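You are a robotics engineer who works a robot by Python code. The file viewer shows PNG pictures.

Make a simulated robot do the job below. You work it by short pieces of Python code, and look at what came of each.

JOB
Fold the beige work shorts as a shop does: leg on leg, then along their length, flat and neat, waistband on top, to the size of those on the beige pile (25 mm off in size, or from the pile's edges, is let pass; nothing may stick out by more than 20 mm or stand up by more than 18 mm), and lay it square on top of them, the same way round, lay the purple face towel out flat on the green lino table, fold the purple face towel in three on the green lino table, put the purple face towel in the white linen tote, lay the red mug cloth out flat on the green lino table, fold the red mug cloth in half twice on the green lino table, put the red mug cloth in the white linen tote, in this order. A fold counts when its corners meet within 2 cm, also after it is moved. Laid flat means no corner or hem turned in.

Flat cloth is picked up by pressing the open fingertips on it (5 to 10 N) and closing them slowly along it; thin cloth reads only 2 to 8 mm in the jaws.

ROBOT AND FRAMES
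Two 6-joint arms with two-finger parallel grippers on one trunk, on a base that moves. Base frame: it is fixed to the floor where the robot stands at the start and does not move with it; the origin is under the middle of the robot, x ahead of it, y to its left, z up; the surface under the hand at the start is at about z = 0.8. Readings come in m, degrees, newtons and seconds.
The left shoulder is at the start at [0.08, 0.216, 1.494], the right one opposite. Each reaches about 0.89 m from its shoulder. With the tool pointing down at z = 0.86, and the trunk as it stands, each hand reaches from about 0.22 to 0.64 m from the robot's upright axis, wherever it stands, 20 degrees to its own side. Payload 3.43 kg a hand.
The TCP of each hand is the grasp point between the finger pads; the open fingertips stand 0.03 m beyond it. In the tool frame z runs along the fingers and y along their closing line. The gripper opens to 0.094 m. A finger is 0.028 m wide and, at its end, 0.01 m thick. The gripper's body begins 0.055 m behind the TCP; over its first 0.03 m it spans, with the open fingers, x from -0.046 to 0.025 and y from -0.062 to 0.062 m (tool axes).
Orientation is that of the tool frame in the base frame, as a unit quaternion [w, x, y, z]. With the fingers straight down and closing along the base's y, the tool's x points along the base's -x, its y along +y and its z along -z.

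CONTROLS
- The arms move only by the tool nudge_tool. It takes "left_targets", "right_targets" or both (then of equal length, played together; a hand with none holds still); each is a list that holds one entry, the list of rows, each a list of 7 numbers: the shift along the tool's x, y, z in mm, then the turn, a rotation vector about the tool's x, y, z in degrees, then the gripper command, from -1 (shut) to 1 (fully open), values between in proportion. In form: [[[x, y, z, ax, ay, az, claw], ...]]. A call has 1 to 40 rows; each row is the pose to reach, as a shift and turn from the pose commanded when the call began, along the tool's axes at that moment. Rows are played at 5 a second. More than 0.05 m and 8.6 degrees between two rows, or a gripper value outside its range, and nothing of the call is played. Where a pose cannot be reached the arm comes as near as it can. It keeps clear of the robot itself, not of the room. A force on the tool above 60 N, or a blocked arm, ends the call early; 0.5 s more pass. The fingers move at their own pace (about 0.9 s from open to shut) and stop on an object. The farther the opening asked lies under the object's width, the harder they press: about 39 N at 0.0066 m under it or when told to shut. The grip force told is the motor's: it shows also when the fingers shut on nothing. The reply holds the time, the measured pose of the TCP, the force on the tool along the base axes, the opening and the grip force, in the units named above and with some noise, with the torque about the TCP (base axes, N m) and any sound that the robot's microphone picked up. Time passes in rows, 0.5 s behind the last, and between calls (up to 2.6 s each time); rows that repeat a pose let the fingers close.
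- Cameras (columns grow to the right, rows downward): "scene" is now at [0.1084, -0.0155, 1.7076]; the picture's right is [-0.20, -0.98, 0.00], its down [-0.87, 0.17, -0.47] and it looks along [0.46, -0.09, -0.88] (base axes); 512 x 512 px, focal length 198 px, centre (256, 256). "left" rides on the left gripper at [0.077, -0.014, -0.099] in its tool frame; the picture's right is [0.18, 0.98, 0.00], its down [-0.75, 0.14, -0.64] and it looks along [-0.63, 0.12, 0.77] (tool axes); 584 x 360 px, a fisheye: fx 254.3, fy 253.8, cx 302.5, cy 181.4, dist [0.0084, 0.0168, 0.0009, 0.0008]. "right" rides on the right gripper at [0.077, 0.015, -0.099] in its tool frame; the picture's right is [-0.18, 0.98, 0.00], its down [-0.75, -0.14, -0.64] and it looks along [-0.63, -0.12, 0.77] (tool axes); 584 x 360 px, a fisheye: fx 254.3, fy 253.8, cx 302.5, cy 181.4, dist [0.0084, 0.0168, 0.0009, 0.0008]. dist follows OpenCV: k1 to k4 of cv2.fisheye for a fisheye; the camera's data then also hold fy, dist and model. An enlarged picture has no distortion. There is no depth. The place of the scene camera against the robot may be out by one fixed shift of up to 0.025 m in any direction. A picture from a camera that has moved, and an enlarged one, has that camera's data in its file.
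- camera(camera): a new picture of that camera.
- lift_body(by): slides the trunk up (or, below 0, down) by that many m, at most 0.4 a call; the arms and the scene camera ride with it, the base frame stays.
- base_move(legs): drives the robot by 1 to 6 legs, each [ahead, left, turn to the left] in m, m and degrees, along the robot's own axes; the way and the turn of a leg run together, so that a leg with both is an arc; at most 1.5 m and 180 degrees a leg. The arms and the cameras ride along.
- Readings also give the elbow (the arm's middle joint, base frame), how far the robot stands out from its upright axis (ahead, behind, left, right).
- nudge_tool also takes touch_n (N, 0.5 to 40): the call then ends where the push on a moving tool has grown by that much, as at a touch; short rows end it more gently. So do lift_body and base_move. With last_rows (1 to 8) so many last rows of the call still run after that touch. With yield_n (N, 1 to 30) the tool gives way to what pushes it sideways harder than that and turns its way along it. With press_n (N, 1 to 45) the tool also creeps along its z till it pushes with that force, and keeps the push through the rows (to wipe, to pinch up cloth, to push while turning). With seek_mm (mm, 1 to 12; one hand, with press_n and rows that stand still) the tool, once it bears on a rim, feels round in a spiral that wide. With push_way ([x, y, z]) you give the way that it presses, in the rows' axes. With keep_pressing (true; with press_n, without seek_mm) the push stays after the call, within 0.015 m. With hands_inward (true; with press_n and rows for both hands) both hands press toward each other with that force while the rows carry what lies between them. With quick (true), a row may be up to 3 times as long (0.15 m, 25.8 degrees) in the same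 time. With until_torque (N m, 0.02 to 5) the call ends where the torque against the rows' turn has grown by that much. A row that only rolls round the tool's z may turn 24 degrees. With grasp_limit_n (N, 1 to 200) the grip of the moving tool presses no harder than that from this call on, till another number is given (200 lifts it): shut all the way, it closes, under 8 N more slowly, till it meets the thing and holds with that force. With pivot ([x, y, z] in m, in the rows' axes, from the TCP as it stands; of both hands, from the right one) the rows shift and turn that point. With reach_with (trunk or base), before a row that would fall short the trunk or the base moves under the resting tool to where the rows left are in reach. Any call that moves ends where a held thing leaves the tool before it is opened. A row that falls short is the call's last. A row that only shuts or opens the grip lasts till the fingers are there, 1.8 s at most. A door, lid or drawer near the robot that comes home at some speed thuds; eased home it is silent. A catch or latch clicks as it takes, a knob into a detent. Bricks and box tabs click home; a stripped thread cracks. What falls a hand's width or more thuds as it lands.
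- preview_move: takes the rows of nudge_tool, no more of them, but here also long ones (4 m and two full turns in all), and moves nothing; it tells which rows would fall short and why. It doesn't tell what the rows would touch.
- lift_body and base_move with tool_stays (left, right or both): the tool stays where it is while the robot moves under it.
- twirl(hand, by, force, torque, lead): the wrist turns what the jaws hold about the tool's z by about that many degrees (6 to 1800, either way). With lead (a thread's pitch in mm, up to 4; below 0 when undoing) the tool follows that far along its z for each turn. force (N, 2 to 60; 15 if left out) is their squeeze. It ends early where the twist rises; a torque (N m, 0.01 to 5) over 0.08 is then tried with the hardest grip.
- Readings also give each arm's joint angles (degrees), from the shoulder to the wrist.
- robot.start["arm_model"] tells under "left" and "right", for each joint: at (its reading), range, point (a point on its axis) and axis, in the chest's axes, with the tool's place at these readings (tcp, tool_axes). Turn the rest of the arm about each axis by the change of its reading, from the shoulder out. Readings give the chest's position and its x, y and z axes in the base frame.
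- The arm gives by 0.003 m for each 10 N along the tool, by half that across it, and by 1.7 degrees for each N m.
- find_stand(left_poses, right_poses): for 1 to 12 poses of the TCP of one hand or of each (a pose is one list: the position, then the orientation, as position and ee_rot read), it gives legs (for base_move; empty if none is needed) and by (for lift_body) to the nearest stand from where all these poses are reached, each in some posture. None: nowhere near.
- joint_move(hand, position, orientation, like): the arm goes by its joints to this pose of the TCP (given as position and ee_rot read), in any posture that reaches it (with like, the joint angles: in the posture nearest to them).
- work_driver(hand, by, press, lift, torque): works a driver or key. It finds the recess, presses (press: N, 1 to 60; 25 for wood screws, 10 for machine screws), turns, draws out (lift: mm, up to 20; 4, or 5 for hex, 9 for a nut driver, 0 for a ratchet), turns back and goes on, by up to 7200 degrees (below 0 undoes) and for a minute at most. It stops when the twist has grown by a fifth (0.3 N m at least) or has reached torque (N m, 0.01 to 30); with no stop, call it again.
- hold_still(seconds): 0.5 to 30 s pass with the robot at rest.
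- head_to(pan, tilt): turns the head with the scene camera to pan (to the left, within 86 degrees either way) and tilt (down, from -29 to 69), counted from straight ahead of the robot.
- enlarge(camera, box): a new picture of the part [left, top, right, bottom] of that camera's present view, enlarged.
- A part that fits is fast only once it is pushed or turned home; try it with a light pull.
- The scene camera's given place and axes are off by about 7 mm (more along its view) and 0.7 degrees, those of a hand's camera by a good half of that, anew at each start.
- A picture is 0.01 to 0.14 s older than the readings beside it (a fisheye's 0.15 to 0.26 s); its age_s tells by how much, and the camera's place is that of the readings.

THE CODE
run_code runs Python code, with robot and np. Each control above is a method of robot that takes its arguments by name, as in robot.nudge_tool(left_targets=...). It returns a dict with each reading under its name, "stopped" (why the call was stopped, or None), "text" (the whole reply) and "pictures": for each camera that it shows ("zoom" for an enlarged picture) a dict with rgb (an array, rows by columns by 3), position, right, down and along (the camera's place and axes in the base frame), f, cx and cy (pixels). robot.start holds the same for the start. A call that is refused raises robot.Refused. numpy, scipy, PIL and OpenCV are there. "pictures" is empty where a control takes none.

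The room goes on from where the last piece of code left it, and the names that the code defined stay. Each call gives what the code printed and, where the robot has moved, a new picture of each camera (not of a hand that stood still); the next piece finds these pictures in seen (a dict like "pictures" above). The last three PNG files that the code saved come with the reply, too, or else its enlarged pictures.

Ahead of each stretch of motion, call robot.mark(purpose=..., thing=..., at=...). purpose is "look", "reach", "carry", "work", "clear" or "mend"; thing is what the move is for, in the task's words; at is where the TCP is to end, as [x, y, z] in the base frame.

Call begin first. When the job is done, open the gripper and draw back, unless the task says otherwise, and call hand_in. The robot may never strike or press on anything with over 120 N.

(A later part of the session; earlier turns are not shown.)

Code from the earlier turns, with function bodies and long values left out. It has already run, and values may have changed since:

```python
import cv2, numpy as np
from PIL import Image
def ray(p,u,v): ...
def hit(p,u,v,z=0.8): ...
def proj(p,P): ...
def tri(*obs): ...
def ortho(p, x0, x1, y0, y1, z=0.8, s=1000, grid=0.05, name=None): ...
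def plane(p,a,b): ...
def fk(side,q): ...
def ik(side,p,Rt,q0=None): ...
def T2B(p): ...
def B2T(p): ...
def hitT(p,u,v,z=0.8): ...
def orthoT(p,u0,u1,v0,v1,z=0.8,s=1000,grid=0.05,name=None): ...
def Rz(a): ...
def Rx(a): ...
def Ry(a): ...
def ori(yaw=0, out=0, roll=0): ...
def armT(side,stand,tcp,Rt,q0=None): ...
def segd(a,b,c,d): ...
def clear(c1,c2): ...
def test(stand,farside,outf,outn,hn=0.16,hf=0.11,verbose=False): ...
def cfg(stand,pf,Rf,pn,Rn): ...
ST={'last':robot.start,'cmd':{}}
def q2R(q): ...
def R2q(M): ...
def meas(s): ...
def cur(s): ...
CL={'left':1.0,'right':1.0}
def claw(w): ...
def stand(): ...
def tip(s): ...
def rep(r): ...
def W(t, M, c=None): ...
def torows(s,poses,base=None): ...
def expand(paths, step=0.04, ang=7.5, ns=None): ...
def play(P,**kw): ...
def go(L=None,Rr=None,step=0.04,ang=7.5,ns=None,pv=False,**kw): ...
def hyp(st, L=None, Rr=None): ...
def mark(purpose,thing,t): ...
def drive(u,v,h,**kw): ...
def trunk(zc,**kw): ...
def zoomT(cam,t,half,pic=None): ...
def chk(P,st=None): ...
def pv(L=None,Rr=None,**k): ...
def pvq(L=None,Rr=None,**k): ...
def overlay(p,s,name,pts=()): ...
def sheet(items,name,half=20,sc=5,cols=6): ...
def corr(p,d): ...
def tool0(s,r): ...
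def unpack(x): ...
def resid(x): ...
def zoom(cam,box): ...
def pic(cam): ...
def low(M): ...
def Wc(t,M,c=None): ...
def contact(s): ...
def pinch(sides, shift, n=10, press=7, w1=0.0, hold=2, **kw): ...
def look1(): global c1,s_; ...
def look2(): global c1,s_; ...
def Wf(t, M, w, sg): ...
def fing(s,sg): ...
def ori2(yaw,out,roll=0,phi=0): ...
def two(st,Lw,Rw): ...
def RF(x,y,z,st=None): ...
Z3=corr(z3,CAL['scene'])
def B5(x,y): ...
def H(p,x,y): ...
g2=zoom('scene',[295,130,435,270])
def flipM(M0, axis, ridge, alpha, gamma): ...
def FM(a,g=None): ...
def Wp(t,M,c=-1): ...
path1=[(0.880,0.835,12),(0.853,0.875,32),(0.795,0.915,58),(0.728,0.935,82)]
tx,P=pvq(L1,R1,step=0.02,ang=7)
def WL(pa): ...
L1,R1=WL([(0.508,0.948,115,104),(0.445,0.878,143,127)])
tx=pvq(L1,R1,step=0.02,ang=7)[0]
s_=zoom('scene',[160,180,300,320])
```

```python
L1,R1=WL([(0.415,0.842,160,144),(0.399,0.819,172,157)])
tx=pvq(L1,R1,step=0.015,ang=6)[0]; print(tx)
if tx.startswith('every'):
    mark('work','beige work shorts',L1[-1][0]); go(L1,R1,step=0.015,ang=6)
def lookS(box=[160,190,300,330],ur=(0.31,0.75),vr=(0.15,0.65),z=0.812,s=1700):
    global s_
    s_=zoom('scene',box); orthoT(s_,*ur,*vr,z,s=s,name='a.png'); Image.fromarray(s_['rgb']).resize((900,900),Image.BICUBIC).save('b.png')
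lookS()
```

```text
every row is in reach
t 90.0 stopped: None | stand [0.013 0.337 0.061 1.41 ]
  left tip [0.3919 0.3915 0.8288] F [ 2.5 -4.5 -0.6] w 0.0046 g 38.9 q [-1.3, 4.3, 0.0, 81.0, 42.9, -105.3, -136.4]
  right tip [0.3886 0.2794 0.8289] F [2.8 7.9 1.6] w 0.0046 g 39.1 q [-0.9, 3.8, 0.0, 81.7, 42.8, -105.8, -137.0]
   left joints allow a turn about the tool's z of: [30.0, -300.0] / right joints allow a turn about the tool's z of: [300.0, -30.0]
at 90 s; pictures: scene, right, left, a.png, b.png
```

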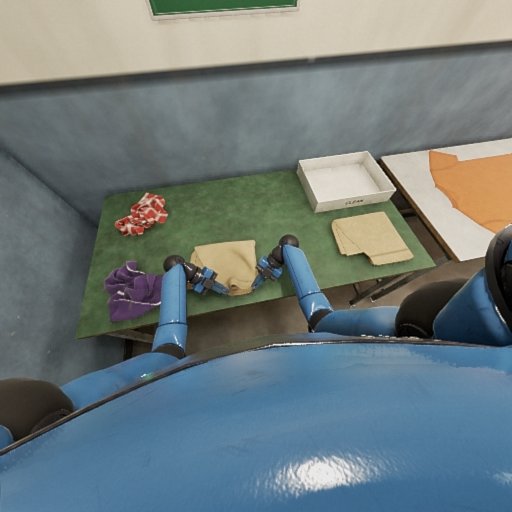

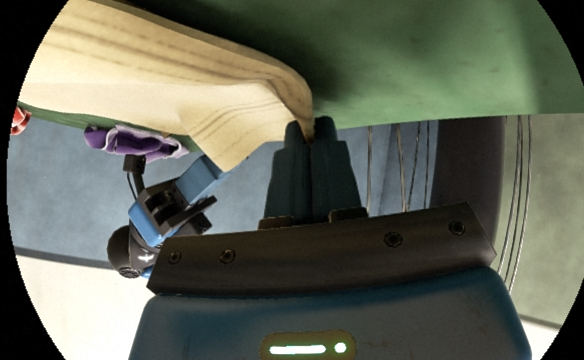

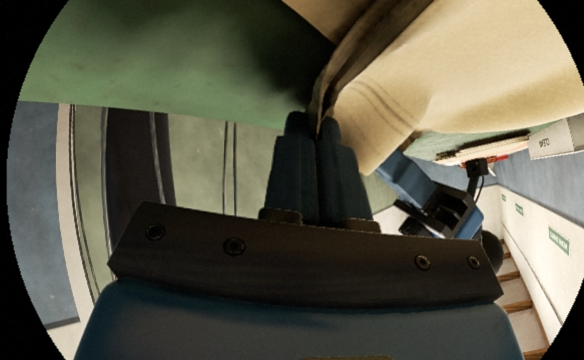

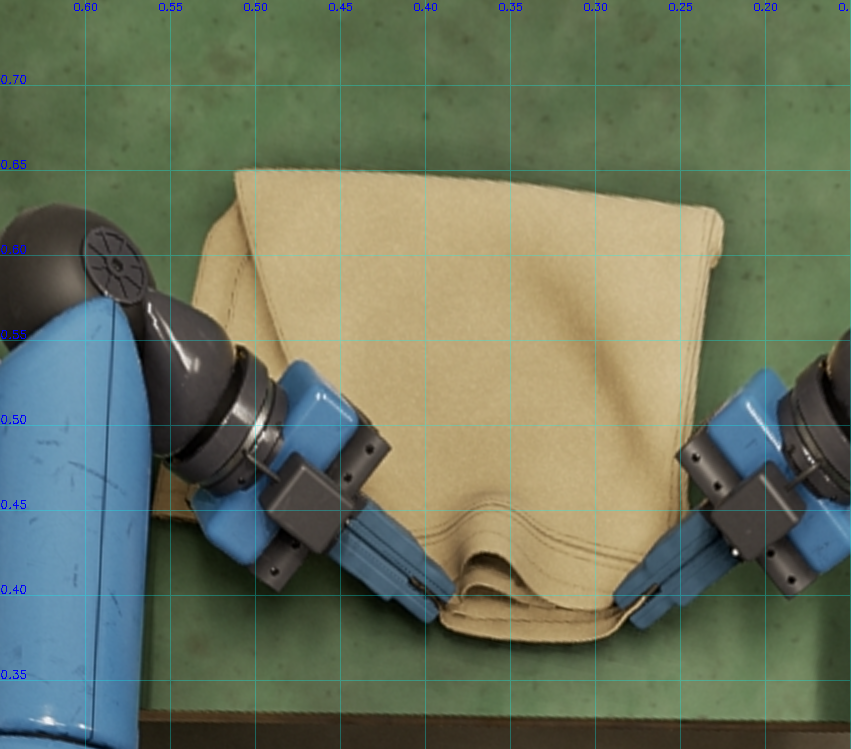

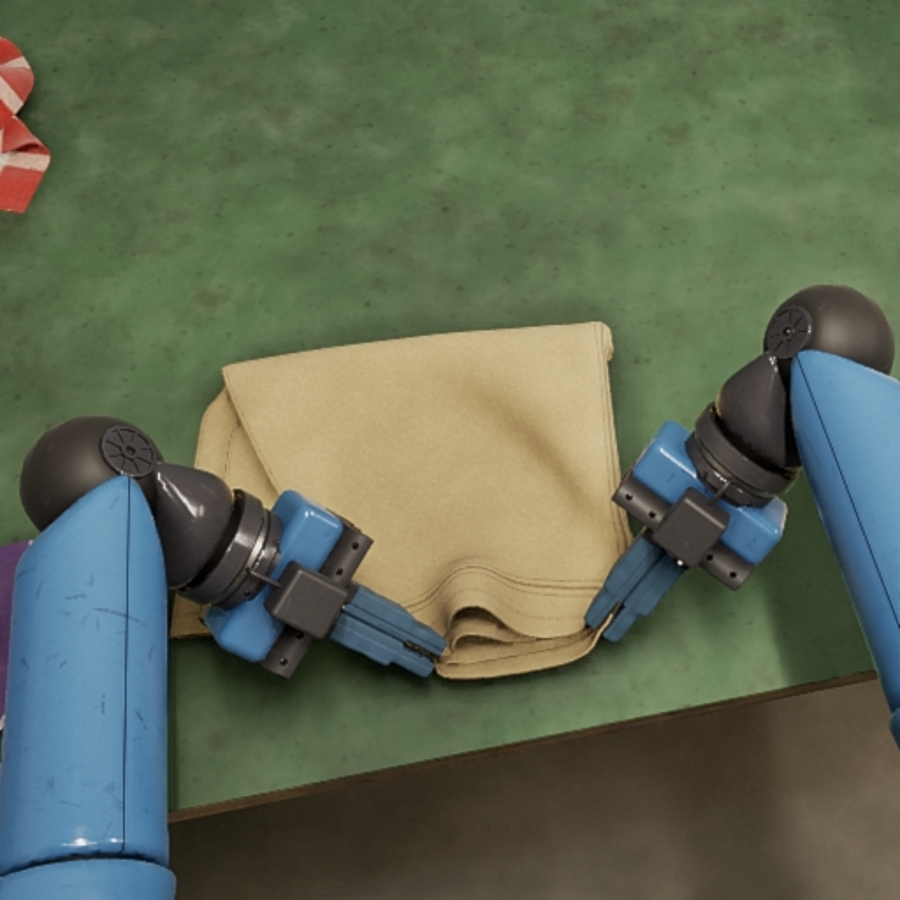

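```python
pl,Ml=cur('left'); pr,Mr=cur('right')
dl=np.array([-0.68,0.73,0]); dr=np.array([-0.68,-0.73,0])
print(Ml[:,1],Mr[:,1])
mark('clear','beige work shorts',pl+[0.0,0.09,0.07])
Lp=[(pl+dl*0.028+[0,0,0.006],Ml,claw(0.06)),(pl+dl*0.035-Ml[:,2]*0.055,Ml,claw(0.06))]
Rp=[(pr+dr*0.028+[0,0,0.006],Mr,claw(0.06)),(pr+dr*0.035-Mr[:,2]*0.055,Mr,claw(0.06))]
tx=pvq(Lp,Rp,ns=[5,3])[0]; print(tx)
if tx.startswith('every'): go(Lp,Rp,ns=[5,3])
lookS()
```

```text
[ 0.6761 -0.6732  0.2996] [-0.6761 -0.6732 -0.2996]
left hand would fall short: row 8 (row 8: joint 5 at its end (1 is at the shoulder); short by 0.01 m and 0.0 degrees; the last pose is in reach with the trunk moved by 0.
at 91 s; pictures: scene, a.png, b.png
```

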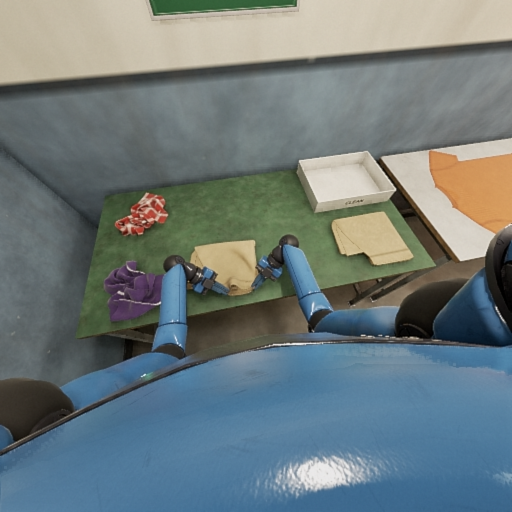

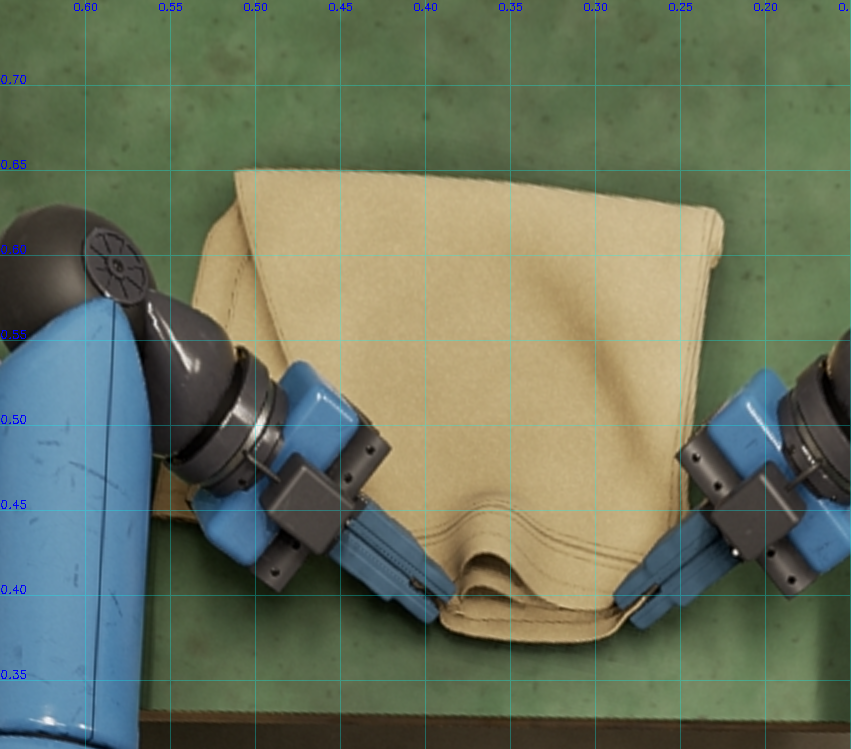

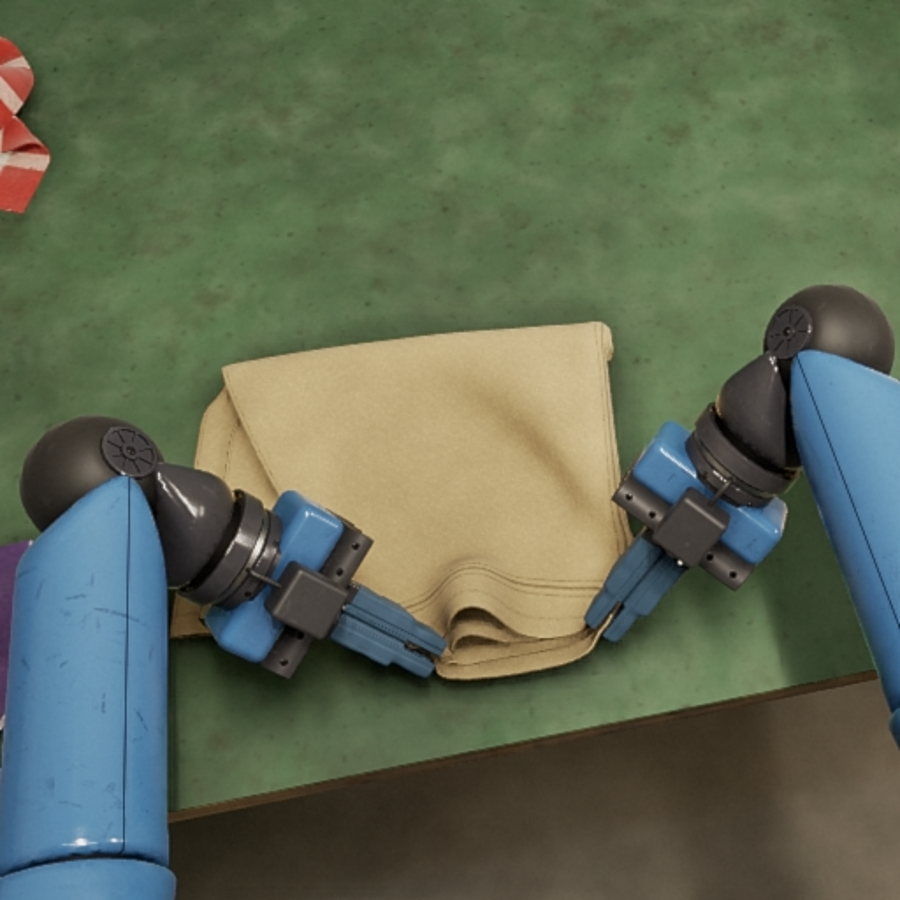

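```python
mark('clear','beige work shorts',Lp[0][0])
go(Lp[:1],Rp[:1],ns=[5])
lookS()
```

```text
t 92.2 stopped: None | stand [0.013 0.337 0.061 1.41 ]
  left tip [0.373  0.4124 0.8341] F [ 3.  -1.8 -0.1] w 0.0604 g 0.0 q [1.9, 1.0, 0.0, 86.0, 42.1, -108.7, -137.6]
  right tip [0.3697 0.258  0.8342] F [2.  3.1 1.3] w 0.0597 g 0.1 q [2.5, 0.6, 0.0, 86.5, 42.0, -109.2, -138.3]
   left joints allow a turn about the tool's z of: [30.0, -310.0] / right joints allow a turn about the tool's z of: [310.0, -30.0]
at 92 s; pictures: scene, right, left, a.png, b.png
```

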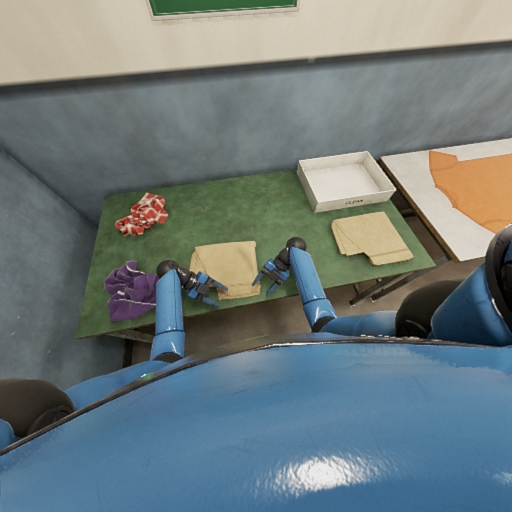

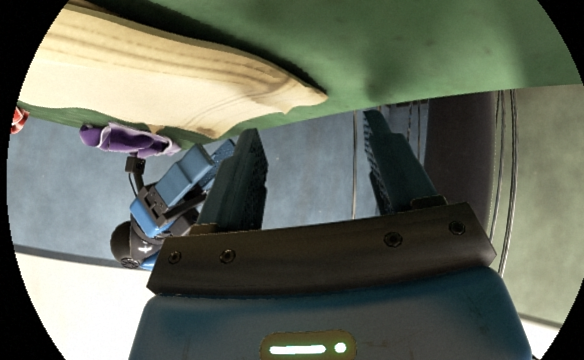

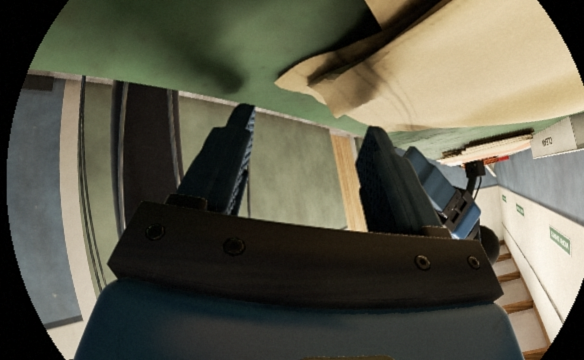

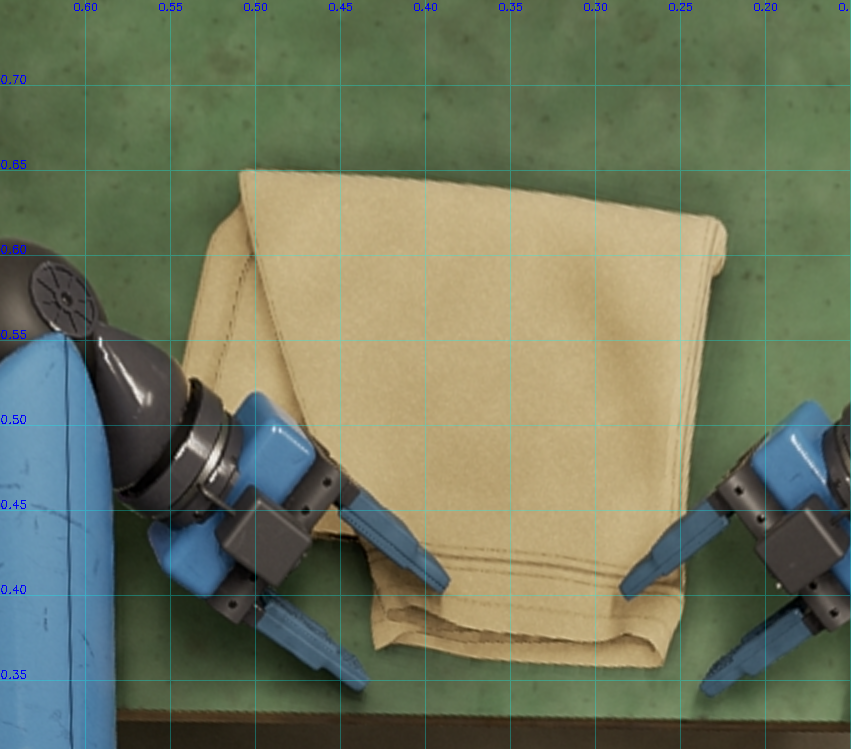

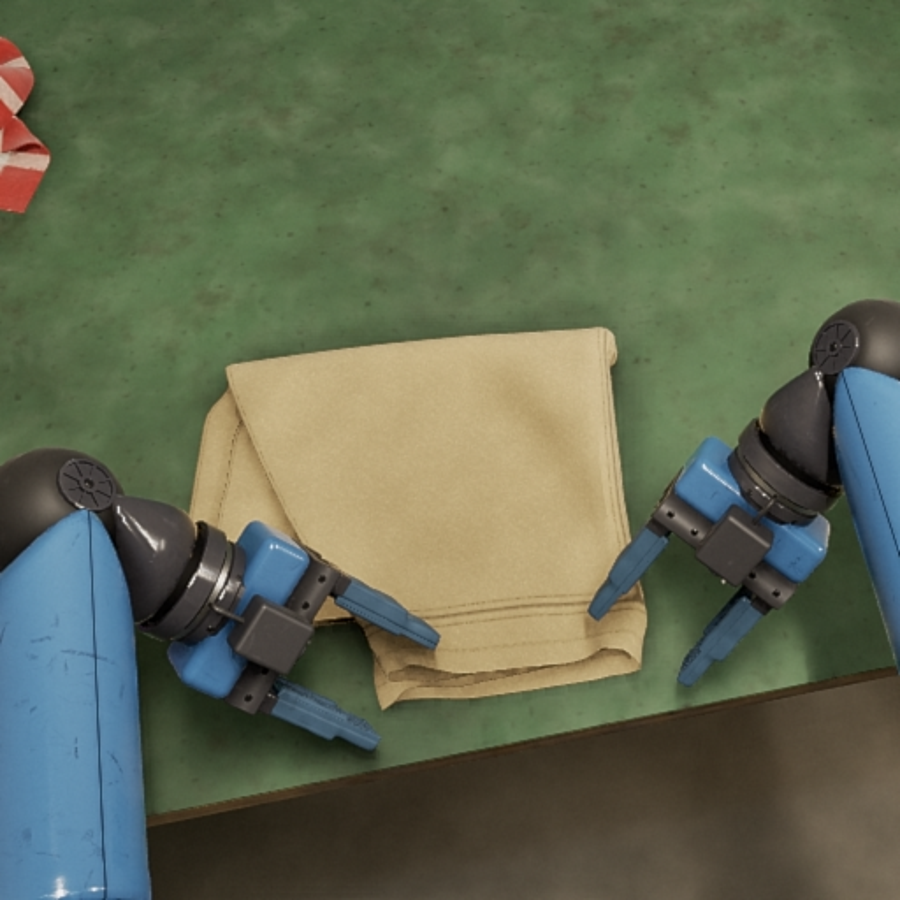

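```python
ROT=-5.5
def GL(phi,rot=0,out=8): return Rz(rot)@Ry(-phi)@ori(-90,out)
def GR(phi,rot=0,out=8): return Rz(rot)@Ry(-phi)@ori(90,out)
print('grasp'); 
for phi in (-10,-7): two(stand(),W((0.62,0.458,0.806),GL(phi,ROT)),W((0.60,0.268,0.806),GR(phi,ROT)))
for ub,zc in ((0.013,1.41),(-0.02,1.41),(0.013,1.46)):
    st=np.array([ub,-0.33,0,zc]); print(st)
    for u,z,phi in ((0.50,1.11,45),(0.385,1.09,50),(0.385,1.09,65),(0.46,1.0,35),(0.54,0.92,15),(0.612,0.845,0),(0.612,0.845,-10)):
        print(u,z,phi,end=' '); two(st,W((u,-0.23,z),GL(phi)),W((u,-0.42,z),GR(phi)))
tp={'fl':[H(g2,283,595),H(Z3,226,418)],'fr':[H(g2,930,488),H(Z3,848,486)],'bl':[H(g2,110,243),H(Z3,238,98)],'br':[H(g2,668,165),H(Z3,780,149)],'fl0':[H(g2,243,677),H(Z3,207,481)],'fr0':[H(g2,843,576),H(Z3,783,547)],'in_br':[H(g2,612,260),H(Z3,730,219)]}
for k,o in tp.items(): print(k,B2T(tri(*o)))
```

```text
grasp
L [ -7.  51.  12.   9. -73. -91.] 1.5 R [-11.  39.  36.  11. -82. -74.] 0.0 clear 0.116 elb 1.21
L [ -7.  42.  31.   8. -80. -90.] 0.0 R [-12.  35.  43.  10. -83. -74.] 0.0 clear 0.116 elb 1.17
[ 0.013 -0.33   0.     1.41 ]
0.5 1.11 45 L [-19.  -1. 143.  -5. -97. -77.] 0.0 R [-21.  -0. 142.  -7. -97. -76.] 0.0 clear 0.115 elb 1.05
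0.385 1.09 50 L [-43. -26. 147. -31. -76. -54.] 42.2 R [-45. -24. 147. -32. -79. -53.] 38.3 clear 0.076 elb 1.07
0.385 1.09 65 L [-48. -37. 147. -45. -57. -41.] 13.7 R [-51. -36. 147. -46. -61. -40.] 10.9 clear 0.107 elb 1.10
0.46 1.0 35 L [-20. -12. 135.  -3. -88. -74.] 0.0 R [-22. -11. 134.  -5. -88. -72.] 0.0 clear 0.115 elb 1.05
0.54 0.92 15 L [-12.   8. 104.   5. -96. -78.] 0.0 R [-14.   9. 104.   4. -96. -76.] 0.0 clear 0.115 elb 1.06
0.612 0.845 0 L [ -9.  29.  62.   8. -89. -81.] 0.0 R [-10.  29.  61.   8. -89. -80.] 0.0 clear 0.115 elb 1.11
0.612 0.845 -10 L [ -8.  39.  44.   9. -92. -81.] 0.0 R [ -9.  39.  43.  10. -91. -80.] 0.0 clear 0.115 elb 1.15
[-0.02 -0.33  0.    1.41]
0.5 1.11 45 L [-17.   4. 137.  -4. -96. -79.] 0.0 R [-19.   4. 137.  -5. -96. -77.] 0.0 clear 0.115 elb 1.05
0.385 1.09 50 L [-32. -20. 147. -19. -79. -65.] 26.3 R [-35. -19. 147. -21. -81. -64.] 22.7 clear 0.093 elb 1.06
0.385 1.09 65 L [-36. -32. 147. -31. -56. -56.] 3.8 R [-39. -31. 147. -33. -59. -54.] 1.0 clear 0.113 elb 1.08
0.46 1.0 35 L [-17.  -7. 130.  -2. -88. -76.] 0.0 R [-19.  -6. 130.  -3. -88. -74.] 0.0 clear 0.115 elb 1.05
0.54 0.92 15 L [-11.  13.  98.   5. -95. -79.] 0.0 R [-12.  13.  97.   5. -95. -78.] 0.0 clear 0.115 elb 1.07
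0.612 0.845 0 L [ -9.  36.  49.   8. -84. -82.] 0.0 R [-10.  37.  48.   8. -84. -81.] 0.0 clear 0.115 elb 1.14
0.612 0.845 -10 L [ -8.  55.  12.  10. -76. -84.] 1.7 R [ -9.  55.  12.  10. -76. -83.] 2.7 clear 0.116 elb 1.23
[ 0.013 -0.33   0.     1.46 ]
0.5 1.11 45 L [-19.  -7. 138.  -5. -85. -76.] 0.0 R [-21.  -7. 137.  -7. -86. -75.] 0.0 clear 0.115 elb 1.10
0.385 1.09 50 L [-37. -32. 147. -22. -69. -58.] 5.3 R [-39. -31. 147. -24. -71. -56.] 2.2 clear 0.112 elb 1.13
0.385 1.09 65 L [-46. -40. 142. -44. -52. -38.] 0.0 R [-49. -38. 141. -46. -54. -36.] 0.0 clear 0.115 elb 1.16
0.46 1.0 35 L [-20. -15. 128.  -3. -77. -73.] 0.0 R [-22. -15. 128.  -5. -78. -71.] 0.0 clear 0.115 elb 1.10
0.54 0.92 15 L [-12.   7.  97.   5. -88. -78.] 0.0 R [-14.   7.  97.   4. -87. -77.] 0.0 clear 0.115 elb 1.10
0.612 0.845 0 L [ -9.  31.  49.   8. -79. -82.] 0.0 R [-10.  32.  48.   8. -78. -81.] 0.0 clear 0.115 elb 1.17
0.612 0.845 -10 L [ -8.  50.  12.  10. -71. -85.] 0.7 R [ -9.  50.  12.  10. -71. -84.] 1.7 clear 0.115 elb 1.25
fl [ 0.7337 -0.1241  0.8755]
fr [ 0.7257 -0.5453  0.8753]
bl [ 1.0451 -0.1268  0.8818]
br [ 1.0453 -0.5503  0.8742]
fl0 [ 0.7332 -0.125   0.7972]
fr0 [ 0.7226 -0.541   0.7997]
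in_br [ 1.0406 -0.5469  0.801 ]
at 92 s; pictures: none, as the robot has not moved
```

```python
c54=claw(0.056)
ML=GL(-7,ROT); MR=GR(-7,ROT)
Lp=[W((0.40,0.425,0.865),ori(-122,28,6)),W((0.52,0.455,0.885),ori(-104,14,0)),W((0.618,0.458,0.855),ML,c54)]
Rp=[W((0.395,0.25,0.865),ori(120,28,-6)),W((0.51,0.26,0.885),ori(98,14,0)),W((0.598,0.268,0.855),MR,c54)]
tx=pvq(Lp+[W((0.62,0.458,0.80),ML)],Rp+[W((0.60,0.268,0.80),MR)])[0]; print(tx)
if tx.startswith('every'):
    mark('reach','beige work shorts',(0.618,0.458,0.885)); go(Lp,Rp)
    a1=zoom('left',[170,10,440,280]); a2=zoom('right',[170,10,440,280])
    s_=zoom('scene',[160,190,300,330])
```

```text
every row is in reach
t 96.0 stopped: None | stand [0.014 0.337 0.056 1.41 ]
  left tip [0.618  0.4582 0.8545] F [ 0.6 -2.4 -1.5] w 0.0564 g 0.1 q [-6.6, 36.3, 0.0, 50.5, 8.3, -93.7, -88.6]
  right tip [0.5984 0.2685 0.8549] F [1.5 1.2 0.3] w 0.0558 g 0.0 q [-11.9, 32.0, 0.0, 58.1, 9.8, -94.3, -71.6]
   left joints allow a turn about the tool's z of: [80.0, -260.0] / right joints allow a turn about the tool's z of: [240.0, -100.0]
at 96 s; pictures: scene, right, left, 198_zoom.png, 199_zoom.png, 200_zoom.png
```

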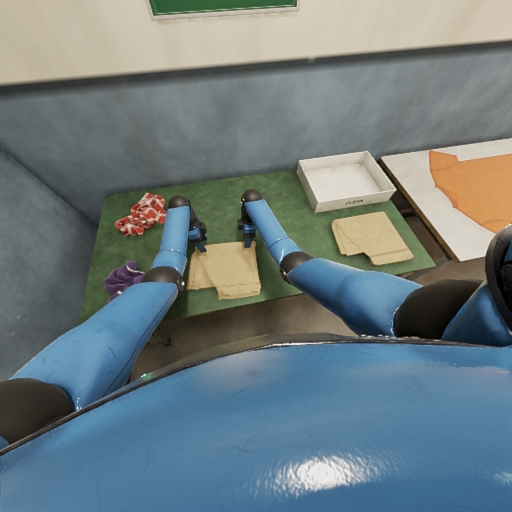

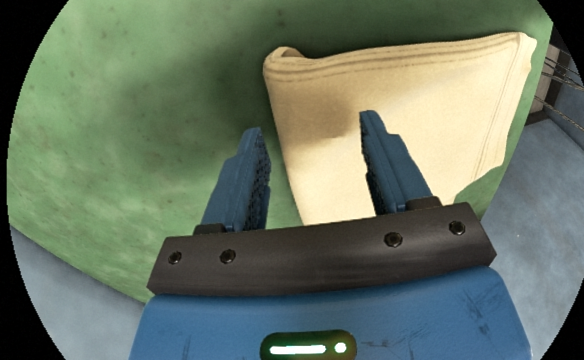

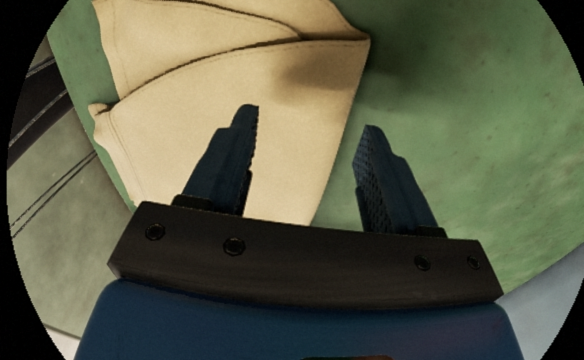

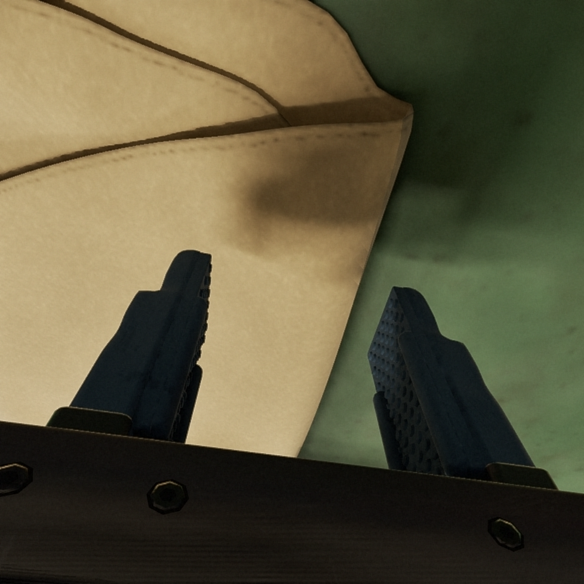

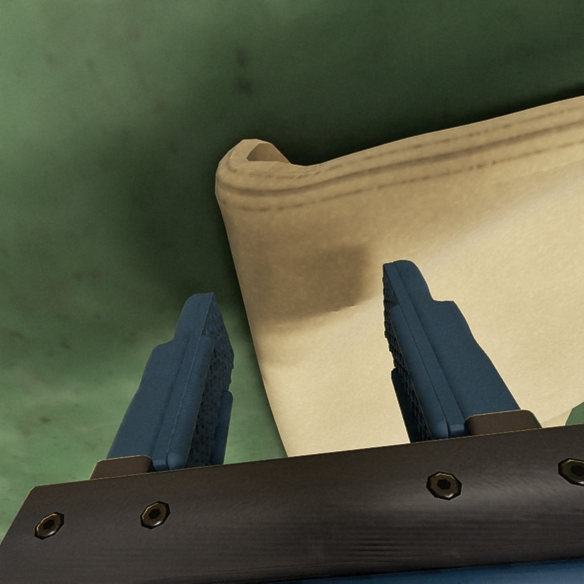

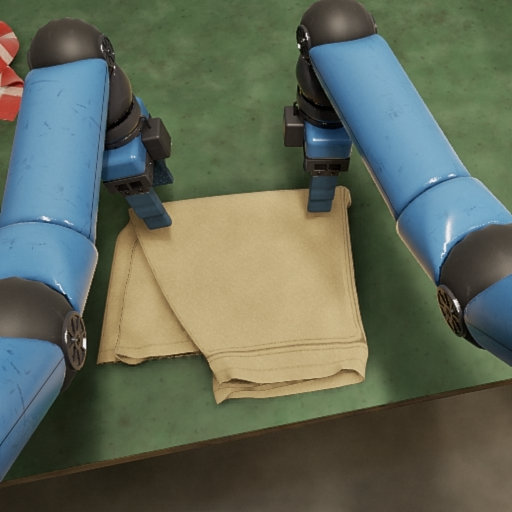

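```python
for z in (0.808,0.815): print(z,'L',hitT(a1,413,112,z),hitT(a1,385,220,z),hitT(a1,350,320,z),'inner leg',hitT(a1,290,124,z),'R',hitT(a2,215,185,z),hitT(a2,238,280,z),hitT(a2,262,380,z),hitT(a2,245,139,z))
print(fing('left',1),fing('right',-1))
orthoT(s_,0.31,0.7,0.18,0.62,0.812,s=2000,grid=0.02,name='a.png')
k1=zoom('left',[40,0,220,180]); k2=zoom('right',[420,0,580,160])
Image.fromarray(k1['rgb']).save('b.png');Image.fromarray(k2['rgb']).save('c.png')
```

```text
0.808 L [0.6452 0.5088 0.808 ] [0.6454 0.4729 0.808 ] [0.6416 0.4234 0.808 ] inner leg [0.6059 0.5006 0.808 ] R [0.616  0.2354 0.808 ] [0.6227 0.2775 0.808 ] [0.6335 0.3446 0.808 ] [0.5998 0.2242 0.808 ]
0.815 L [0.6443 0.5104 0.815 ] [0.6446 0.476  0.815 ] [0.6409 0.4287 0.815 ] inner leg [0.6068 0.5025 0.815 ] R [0.6151 0.2328 0.815 ] [0.6215 0.2731 0.815 ] [0.6319 0.3374 0.815 ] [0.5996 0.2221 0.815 ]
[0.647  0.4693 0.8491] [0.6244 0.252  0.8496]
at 96 s; pictures: a.png, b.png, c.png
```

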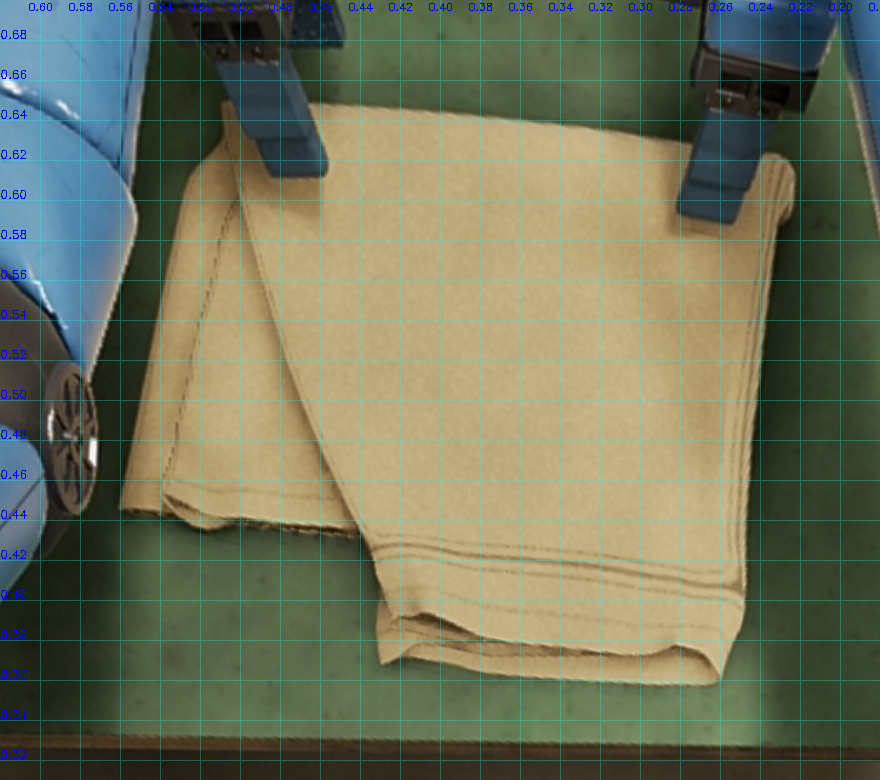

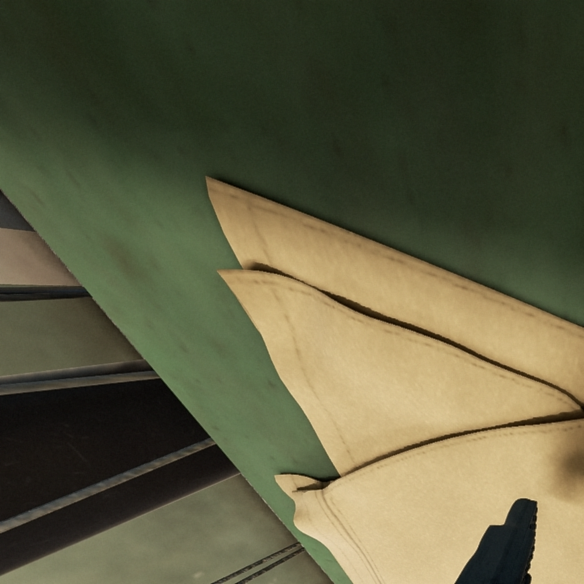

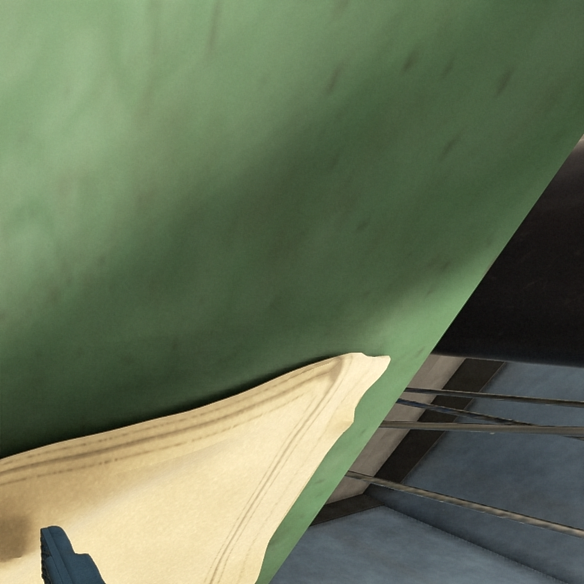

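```python
mark('reach','beige work shorts',(0.622,0.464,0.835))
go([W((0.622,0.464,0.822),ML),W((0.622,0.464,0.80),ML)],[W((0.601,0.268,0.822),MR),W((0.601,0.268,0.80),MR)],step=[0.016,0.0035],touch_n=6)
print(fing('left',1),fing('left',-1),fing('right',-1),fing('right',1))
a1=zoom('left',[190,30,430,270]); a2=zoom('right',[190,30,430,270])
```

```text
t 99.3 stopped: stopped in row 10 (left hand): the force on the tool changed by as much as was asked; the commanded pose now lies on the row's line, as far along as the tool got | stand [0.013 0.337 0.056 1.41 ]
  left tip [0.6214 0.4641 0.8068] F [0.1 2.6 0.7] w 0.0564 g 0.0 q [-5.9, 42.0, 0.0, 31.0, 8.3, -80.2, -91.2]
  right tip [0.6006 0.2685 0.8074] F [0.3 0.5 4. ] w 0.0558 g 0.3 q [-11.8, 35.4, 0.0, 43.3, 9.9, -83.3, -73.6]
   left joints allow a turn about the tool's z of: [80.0, -260.0] / right joints allow a turn about the tool's z of: [240.0, -90.0] / stopped in row 10 (left hand): the force on the tool changed by as much as was asked; the commanded pose now lies on the row's line, as far along as the tool got
[0.6503 0.4752 0.8014] [0.5946 0.4807 0.8083] [0.6266 0.2521 0.802 ] [0.5715 0.2574 0.809 ]
at 99 s; pictures: scene, right, left, 205_zoom.png, 206_zoom.png
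```

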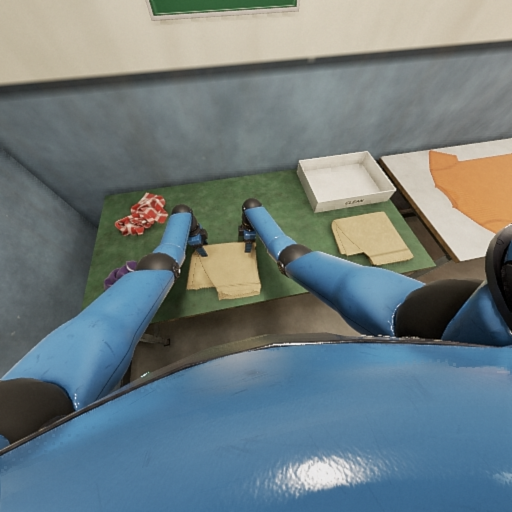

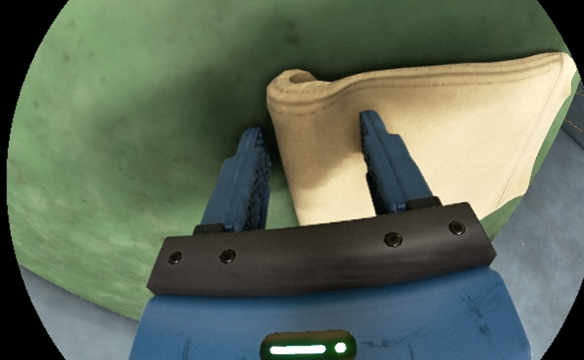

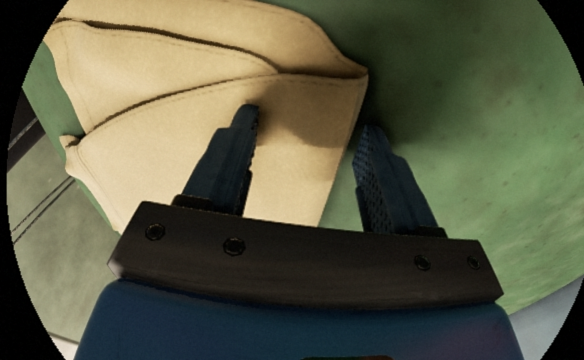

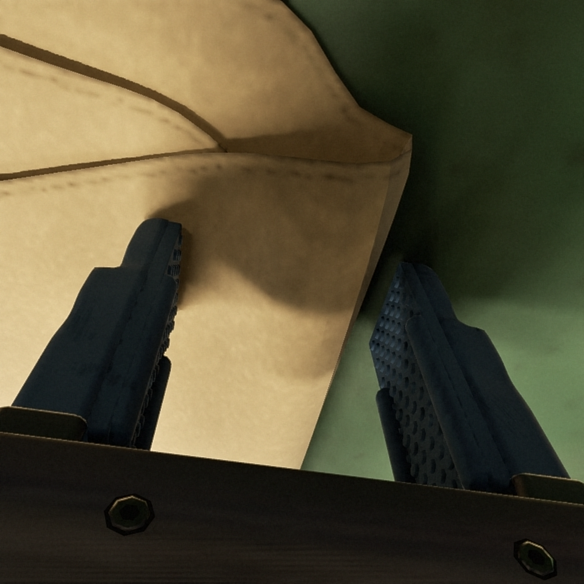

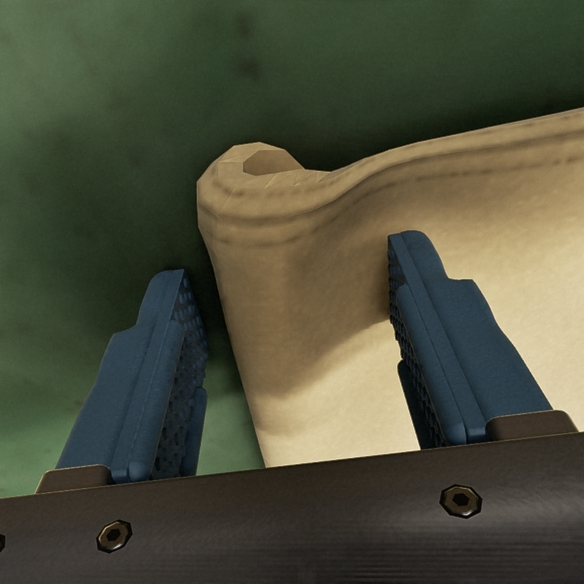

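```python
CL['left']=claw(ST['last']['left_gripper_width']); CL['right']=claw(ST['last']['right_gripper_width'])
mark('work','beige work shorts',meas('left')[0])
pinch(('left','right'),{'left':-19,'right':19})
a1=zoom('left',[190,30,430,270]); a2=zoom('right',[190,30,430,270]); s_=zoom('scene',[160,190,300,330])
print(tip('left'),tip('right'))
```

```text
t 102.4 stopped: None | stand [0.012 0.336 0.061 1.41 ]
  left tip [0.6032 0.4649 0.8114] F [ 4.8 -0.9  5.7] w 0.0125 g 35.1 q [-6.0, 34.8, 0.0, 45.1, 8.3, -86.6, -90.2]
  right tip [0.583  0.2706 0.8129] F [1.3 1.4 8.1] w 0.0092 g 36.1 q [-12.4, 30.6, 0.0, 52.7, 10.0, -87.5, -72.4]
   left joints allow a turn about the tool's z of: [80.0, -260.0] / right joints allow a turn about the tool's z of: [240.0, -100.0]
[0.6032 0.4649 0.8114] [0.583  0.2706 0.8129]
at 102 s; pictures: scene, right, left, 209_zoom.png, 210_zoom.png, 211_zoom.png
```

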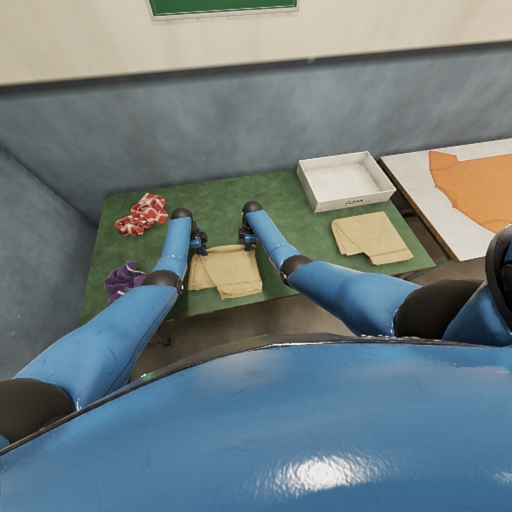

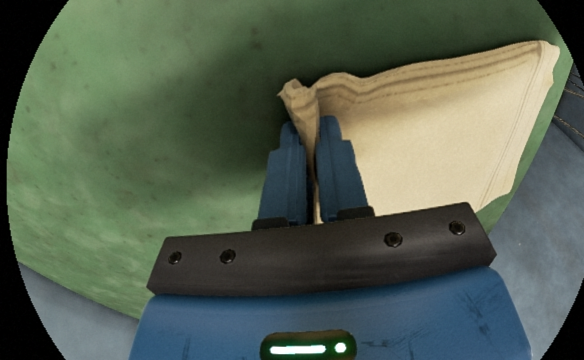

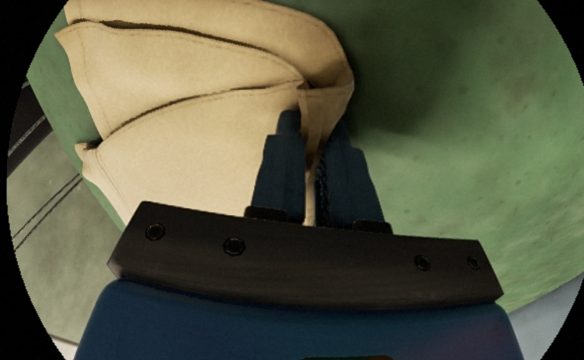

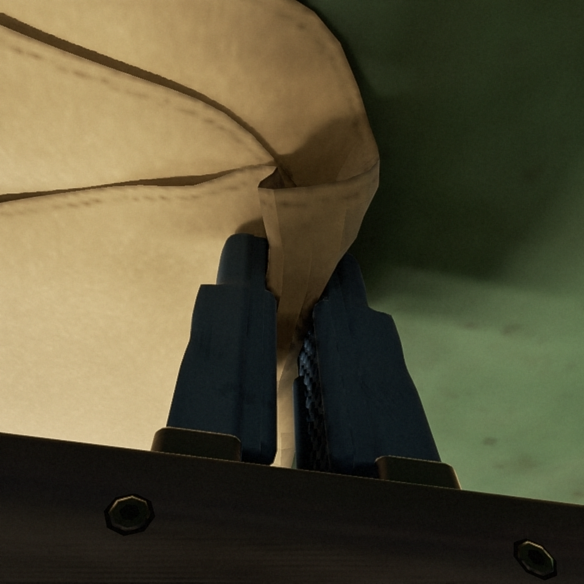

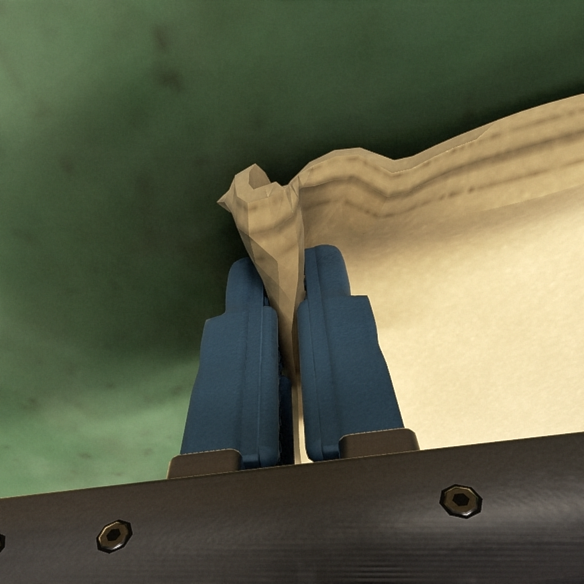

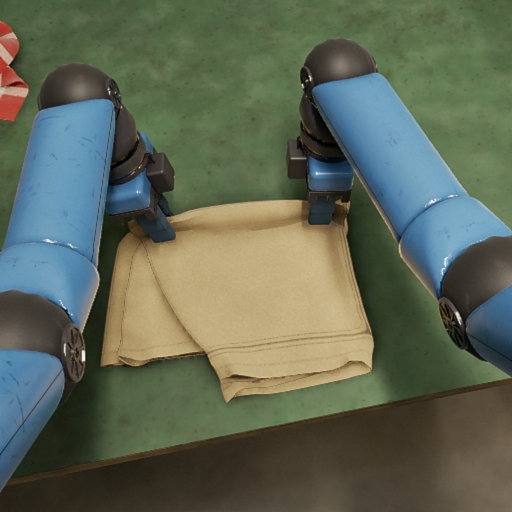

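```python
SP=np.linalg.norm((tip('left')-tip('right'))[:2]); print(SP)
def pair(u,v,z,phi,rot=0,c=-1,sp=None):
    d=Rz(rot)@np.array([0,(sp or SP)/2,0]); c0=np.array([u,v,z])
    return W(c0+d,GL(phi,rot),c),W(c0-d,GR(phi,rot),c)
def pairs(*a):
    ps=[pair(*x) for x in a]; return [p[0] for p in ps],[p[1] for p in ps]
L1,R1=pairs((0.58,0.368,0.865,6,-5.5),(0.55,0.368,0.955,28,-4),(0.52,0.368,1.04,50,-2),(0.50,0.368,1.10,62,0))
tx=pvq(L1,R1,step=0.022,ang=6)[0]; print(tx)
# the same trunk height, 0.06 further back, is the same as these poses here:
L2,R2=pairs((0.42,0.337,1.085,70),(0.52,0.337,0.99,45),(0.60,0.337,0.91,20),(0.665,0.337,0.845,-5))
print(pvq(L1+L2,R1+R2,step=0.05,ang=8)[0])
if tx.startswith('every'):
    mark('carry','beige work shorts',L1[-1][0]); go(L1,R1,step=0.022,ang=6)
    s_=zoom('scene',[150,170,310,330])
```

```text
0.19541508600442353
every row is in reach
every row is in reach
t 106.3 stopped: None | stand [0.015 0.337 0.061 1.41 ]
  left tip [0.501  0.4653 1.0959] F [-1.4 -2.2 -4. ] w 0.0079 g 26.1 q [-15.4, -16.9, 0.0, 142.5, -6.4, -64.2, -79.9]
  right tip [0.4991 0.2704 1.0961] F [ 1.2  3.  -2.6] w 0.0083 g 32.3 q [-30.2, -13.3, 0.0, 139.4, -20.2, -67.0, -67.8]
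   left joints allow a turn about the tool's z of: [90.0, -250.0] / right joints allow a turn about the tool's z of: [240.0, -100.0]
at 107 s; pictures: scene, right, left, 216_zoom.png
```

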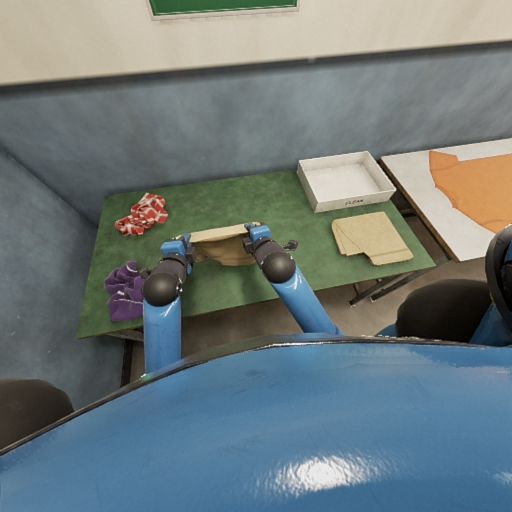

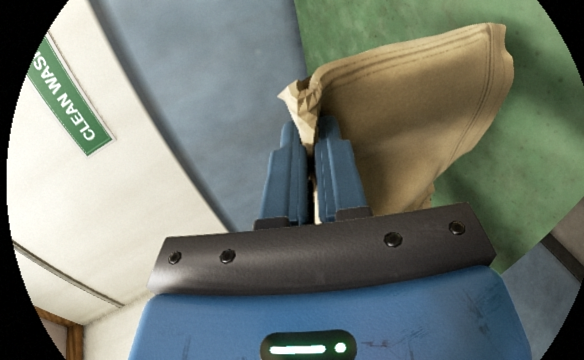

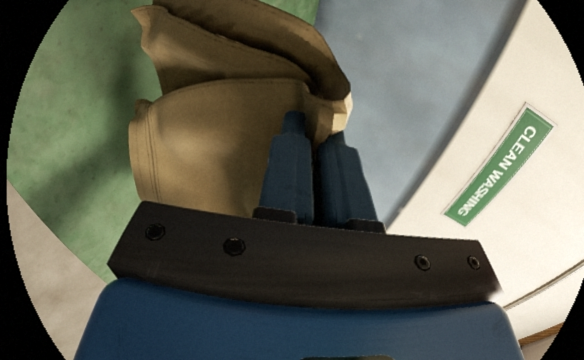

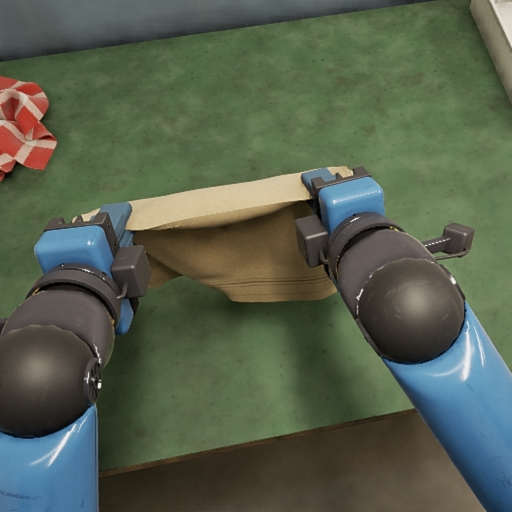

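```python
k1=zoom('left',[110,0,370,230]); k2=zoom('right',[270,0,530,230])
Image.fromarray(s_['rgb']).resize((1024,1024),Image.BICUBIC).save('a.png')
Image.fromarray(k1['rgb']).resize((876,876),Image.BICUBIC).save('b.png');Image.fromarray(k2['rgb']).resize((876,876),Image.BICUBIC).save('c.png')
```

```text
at 110 s; pictures: a.png, b.png, c.png
```

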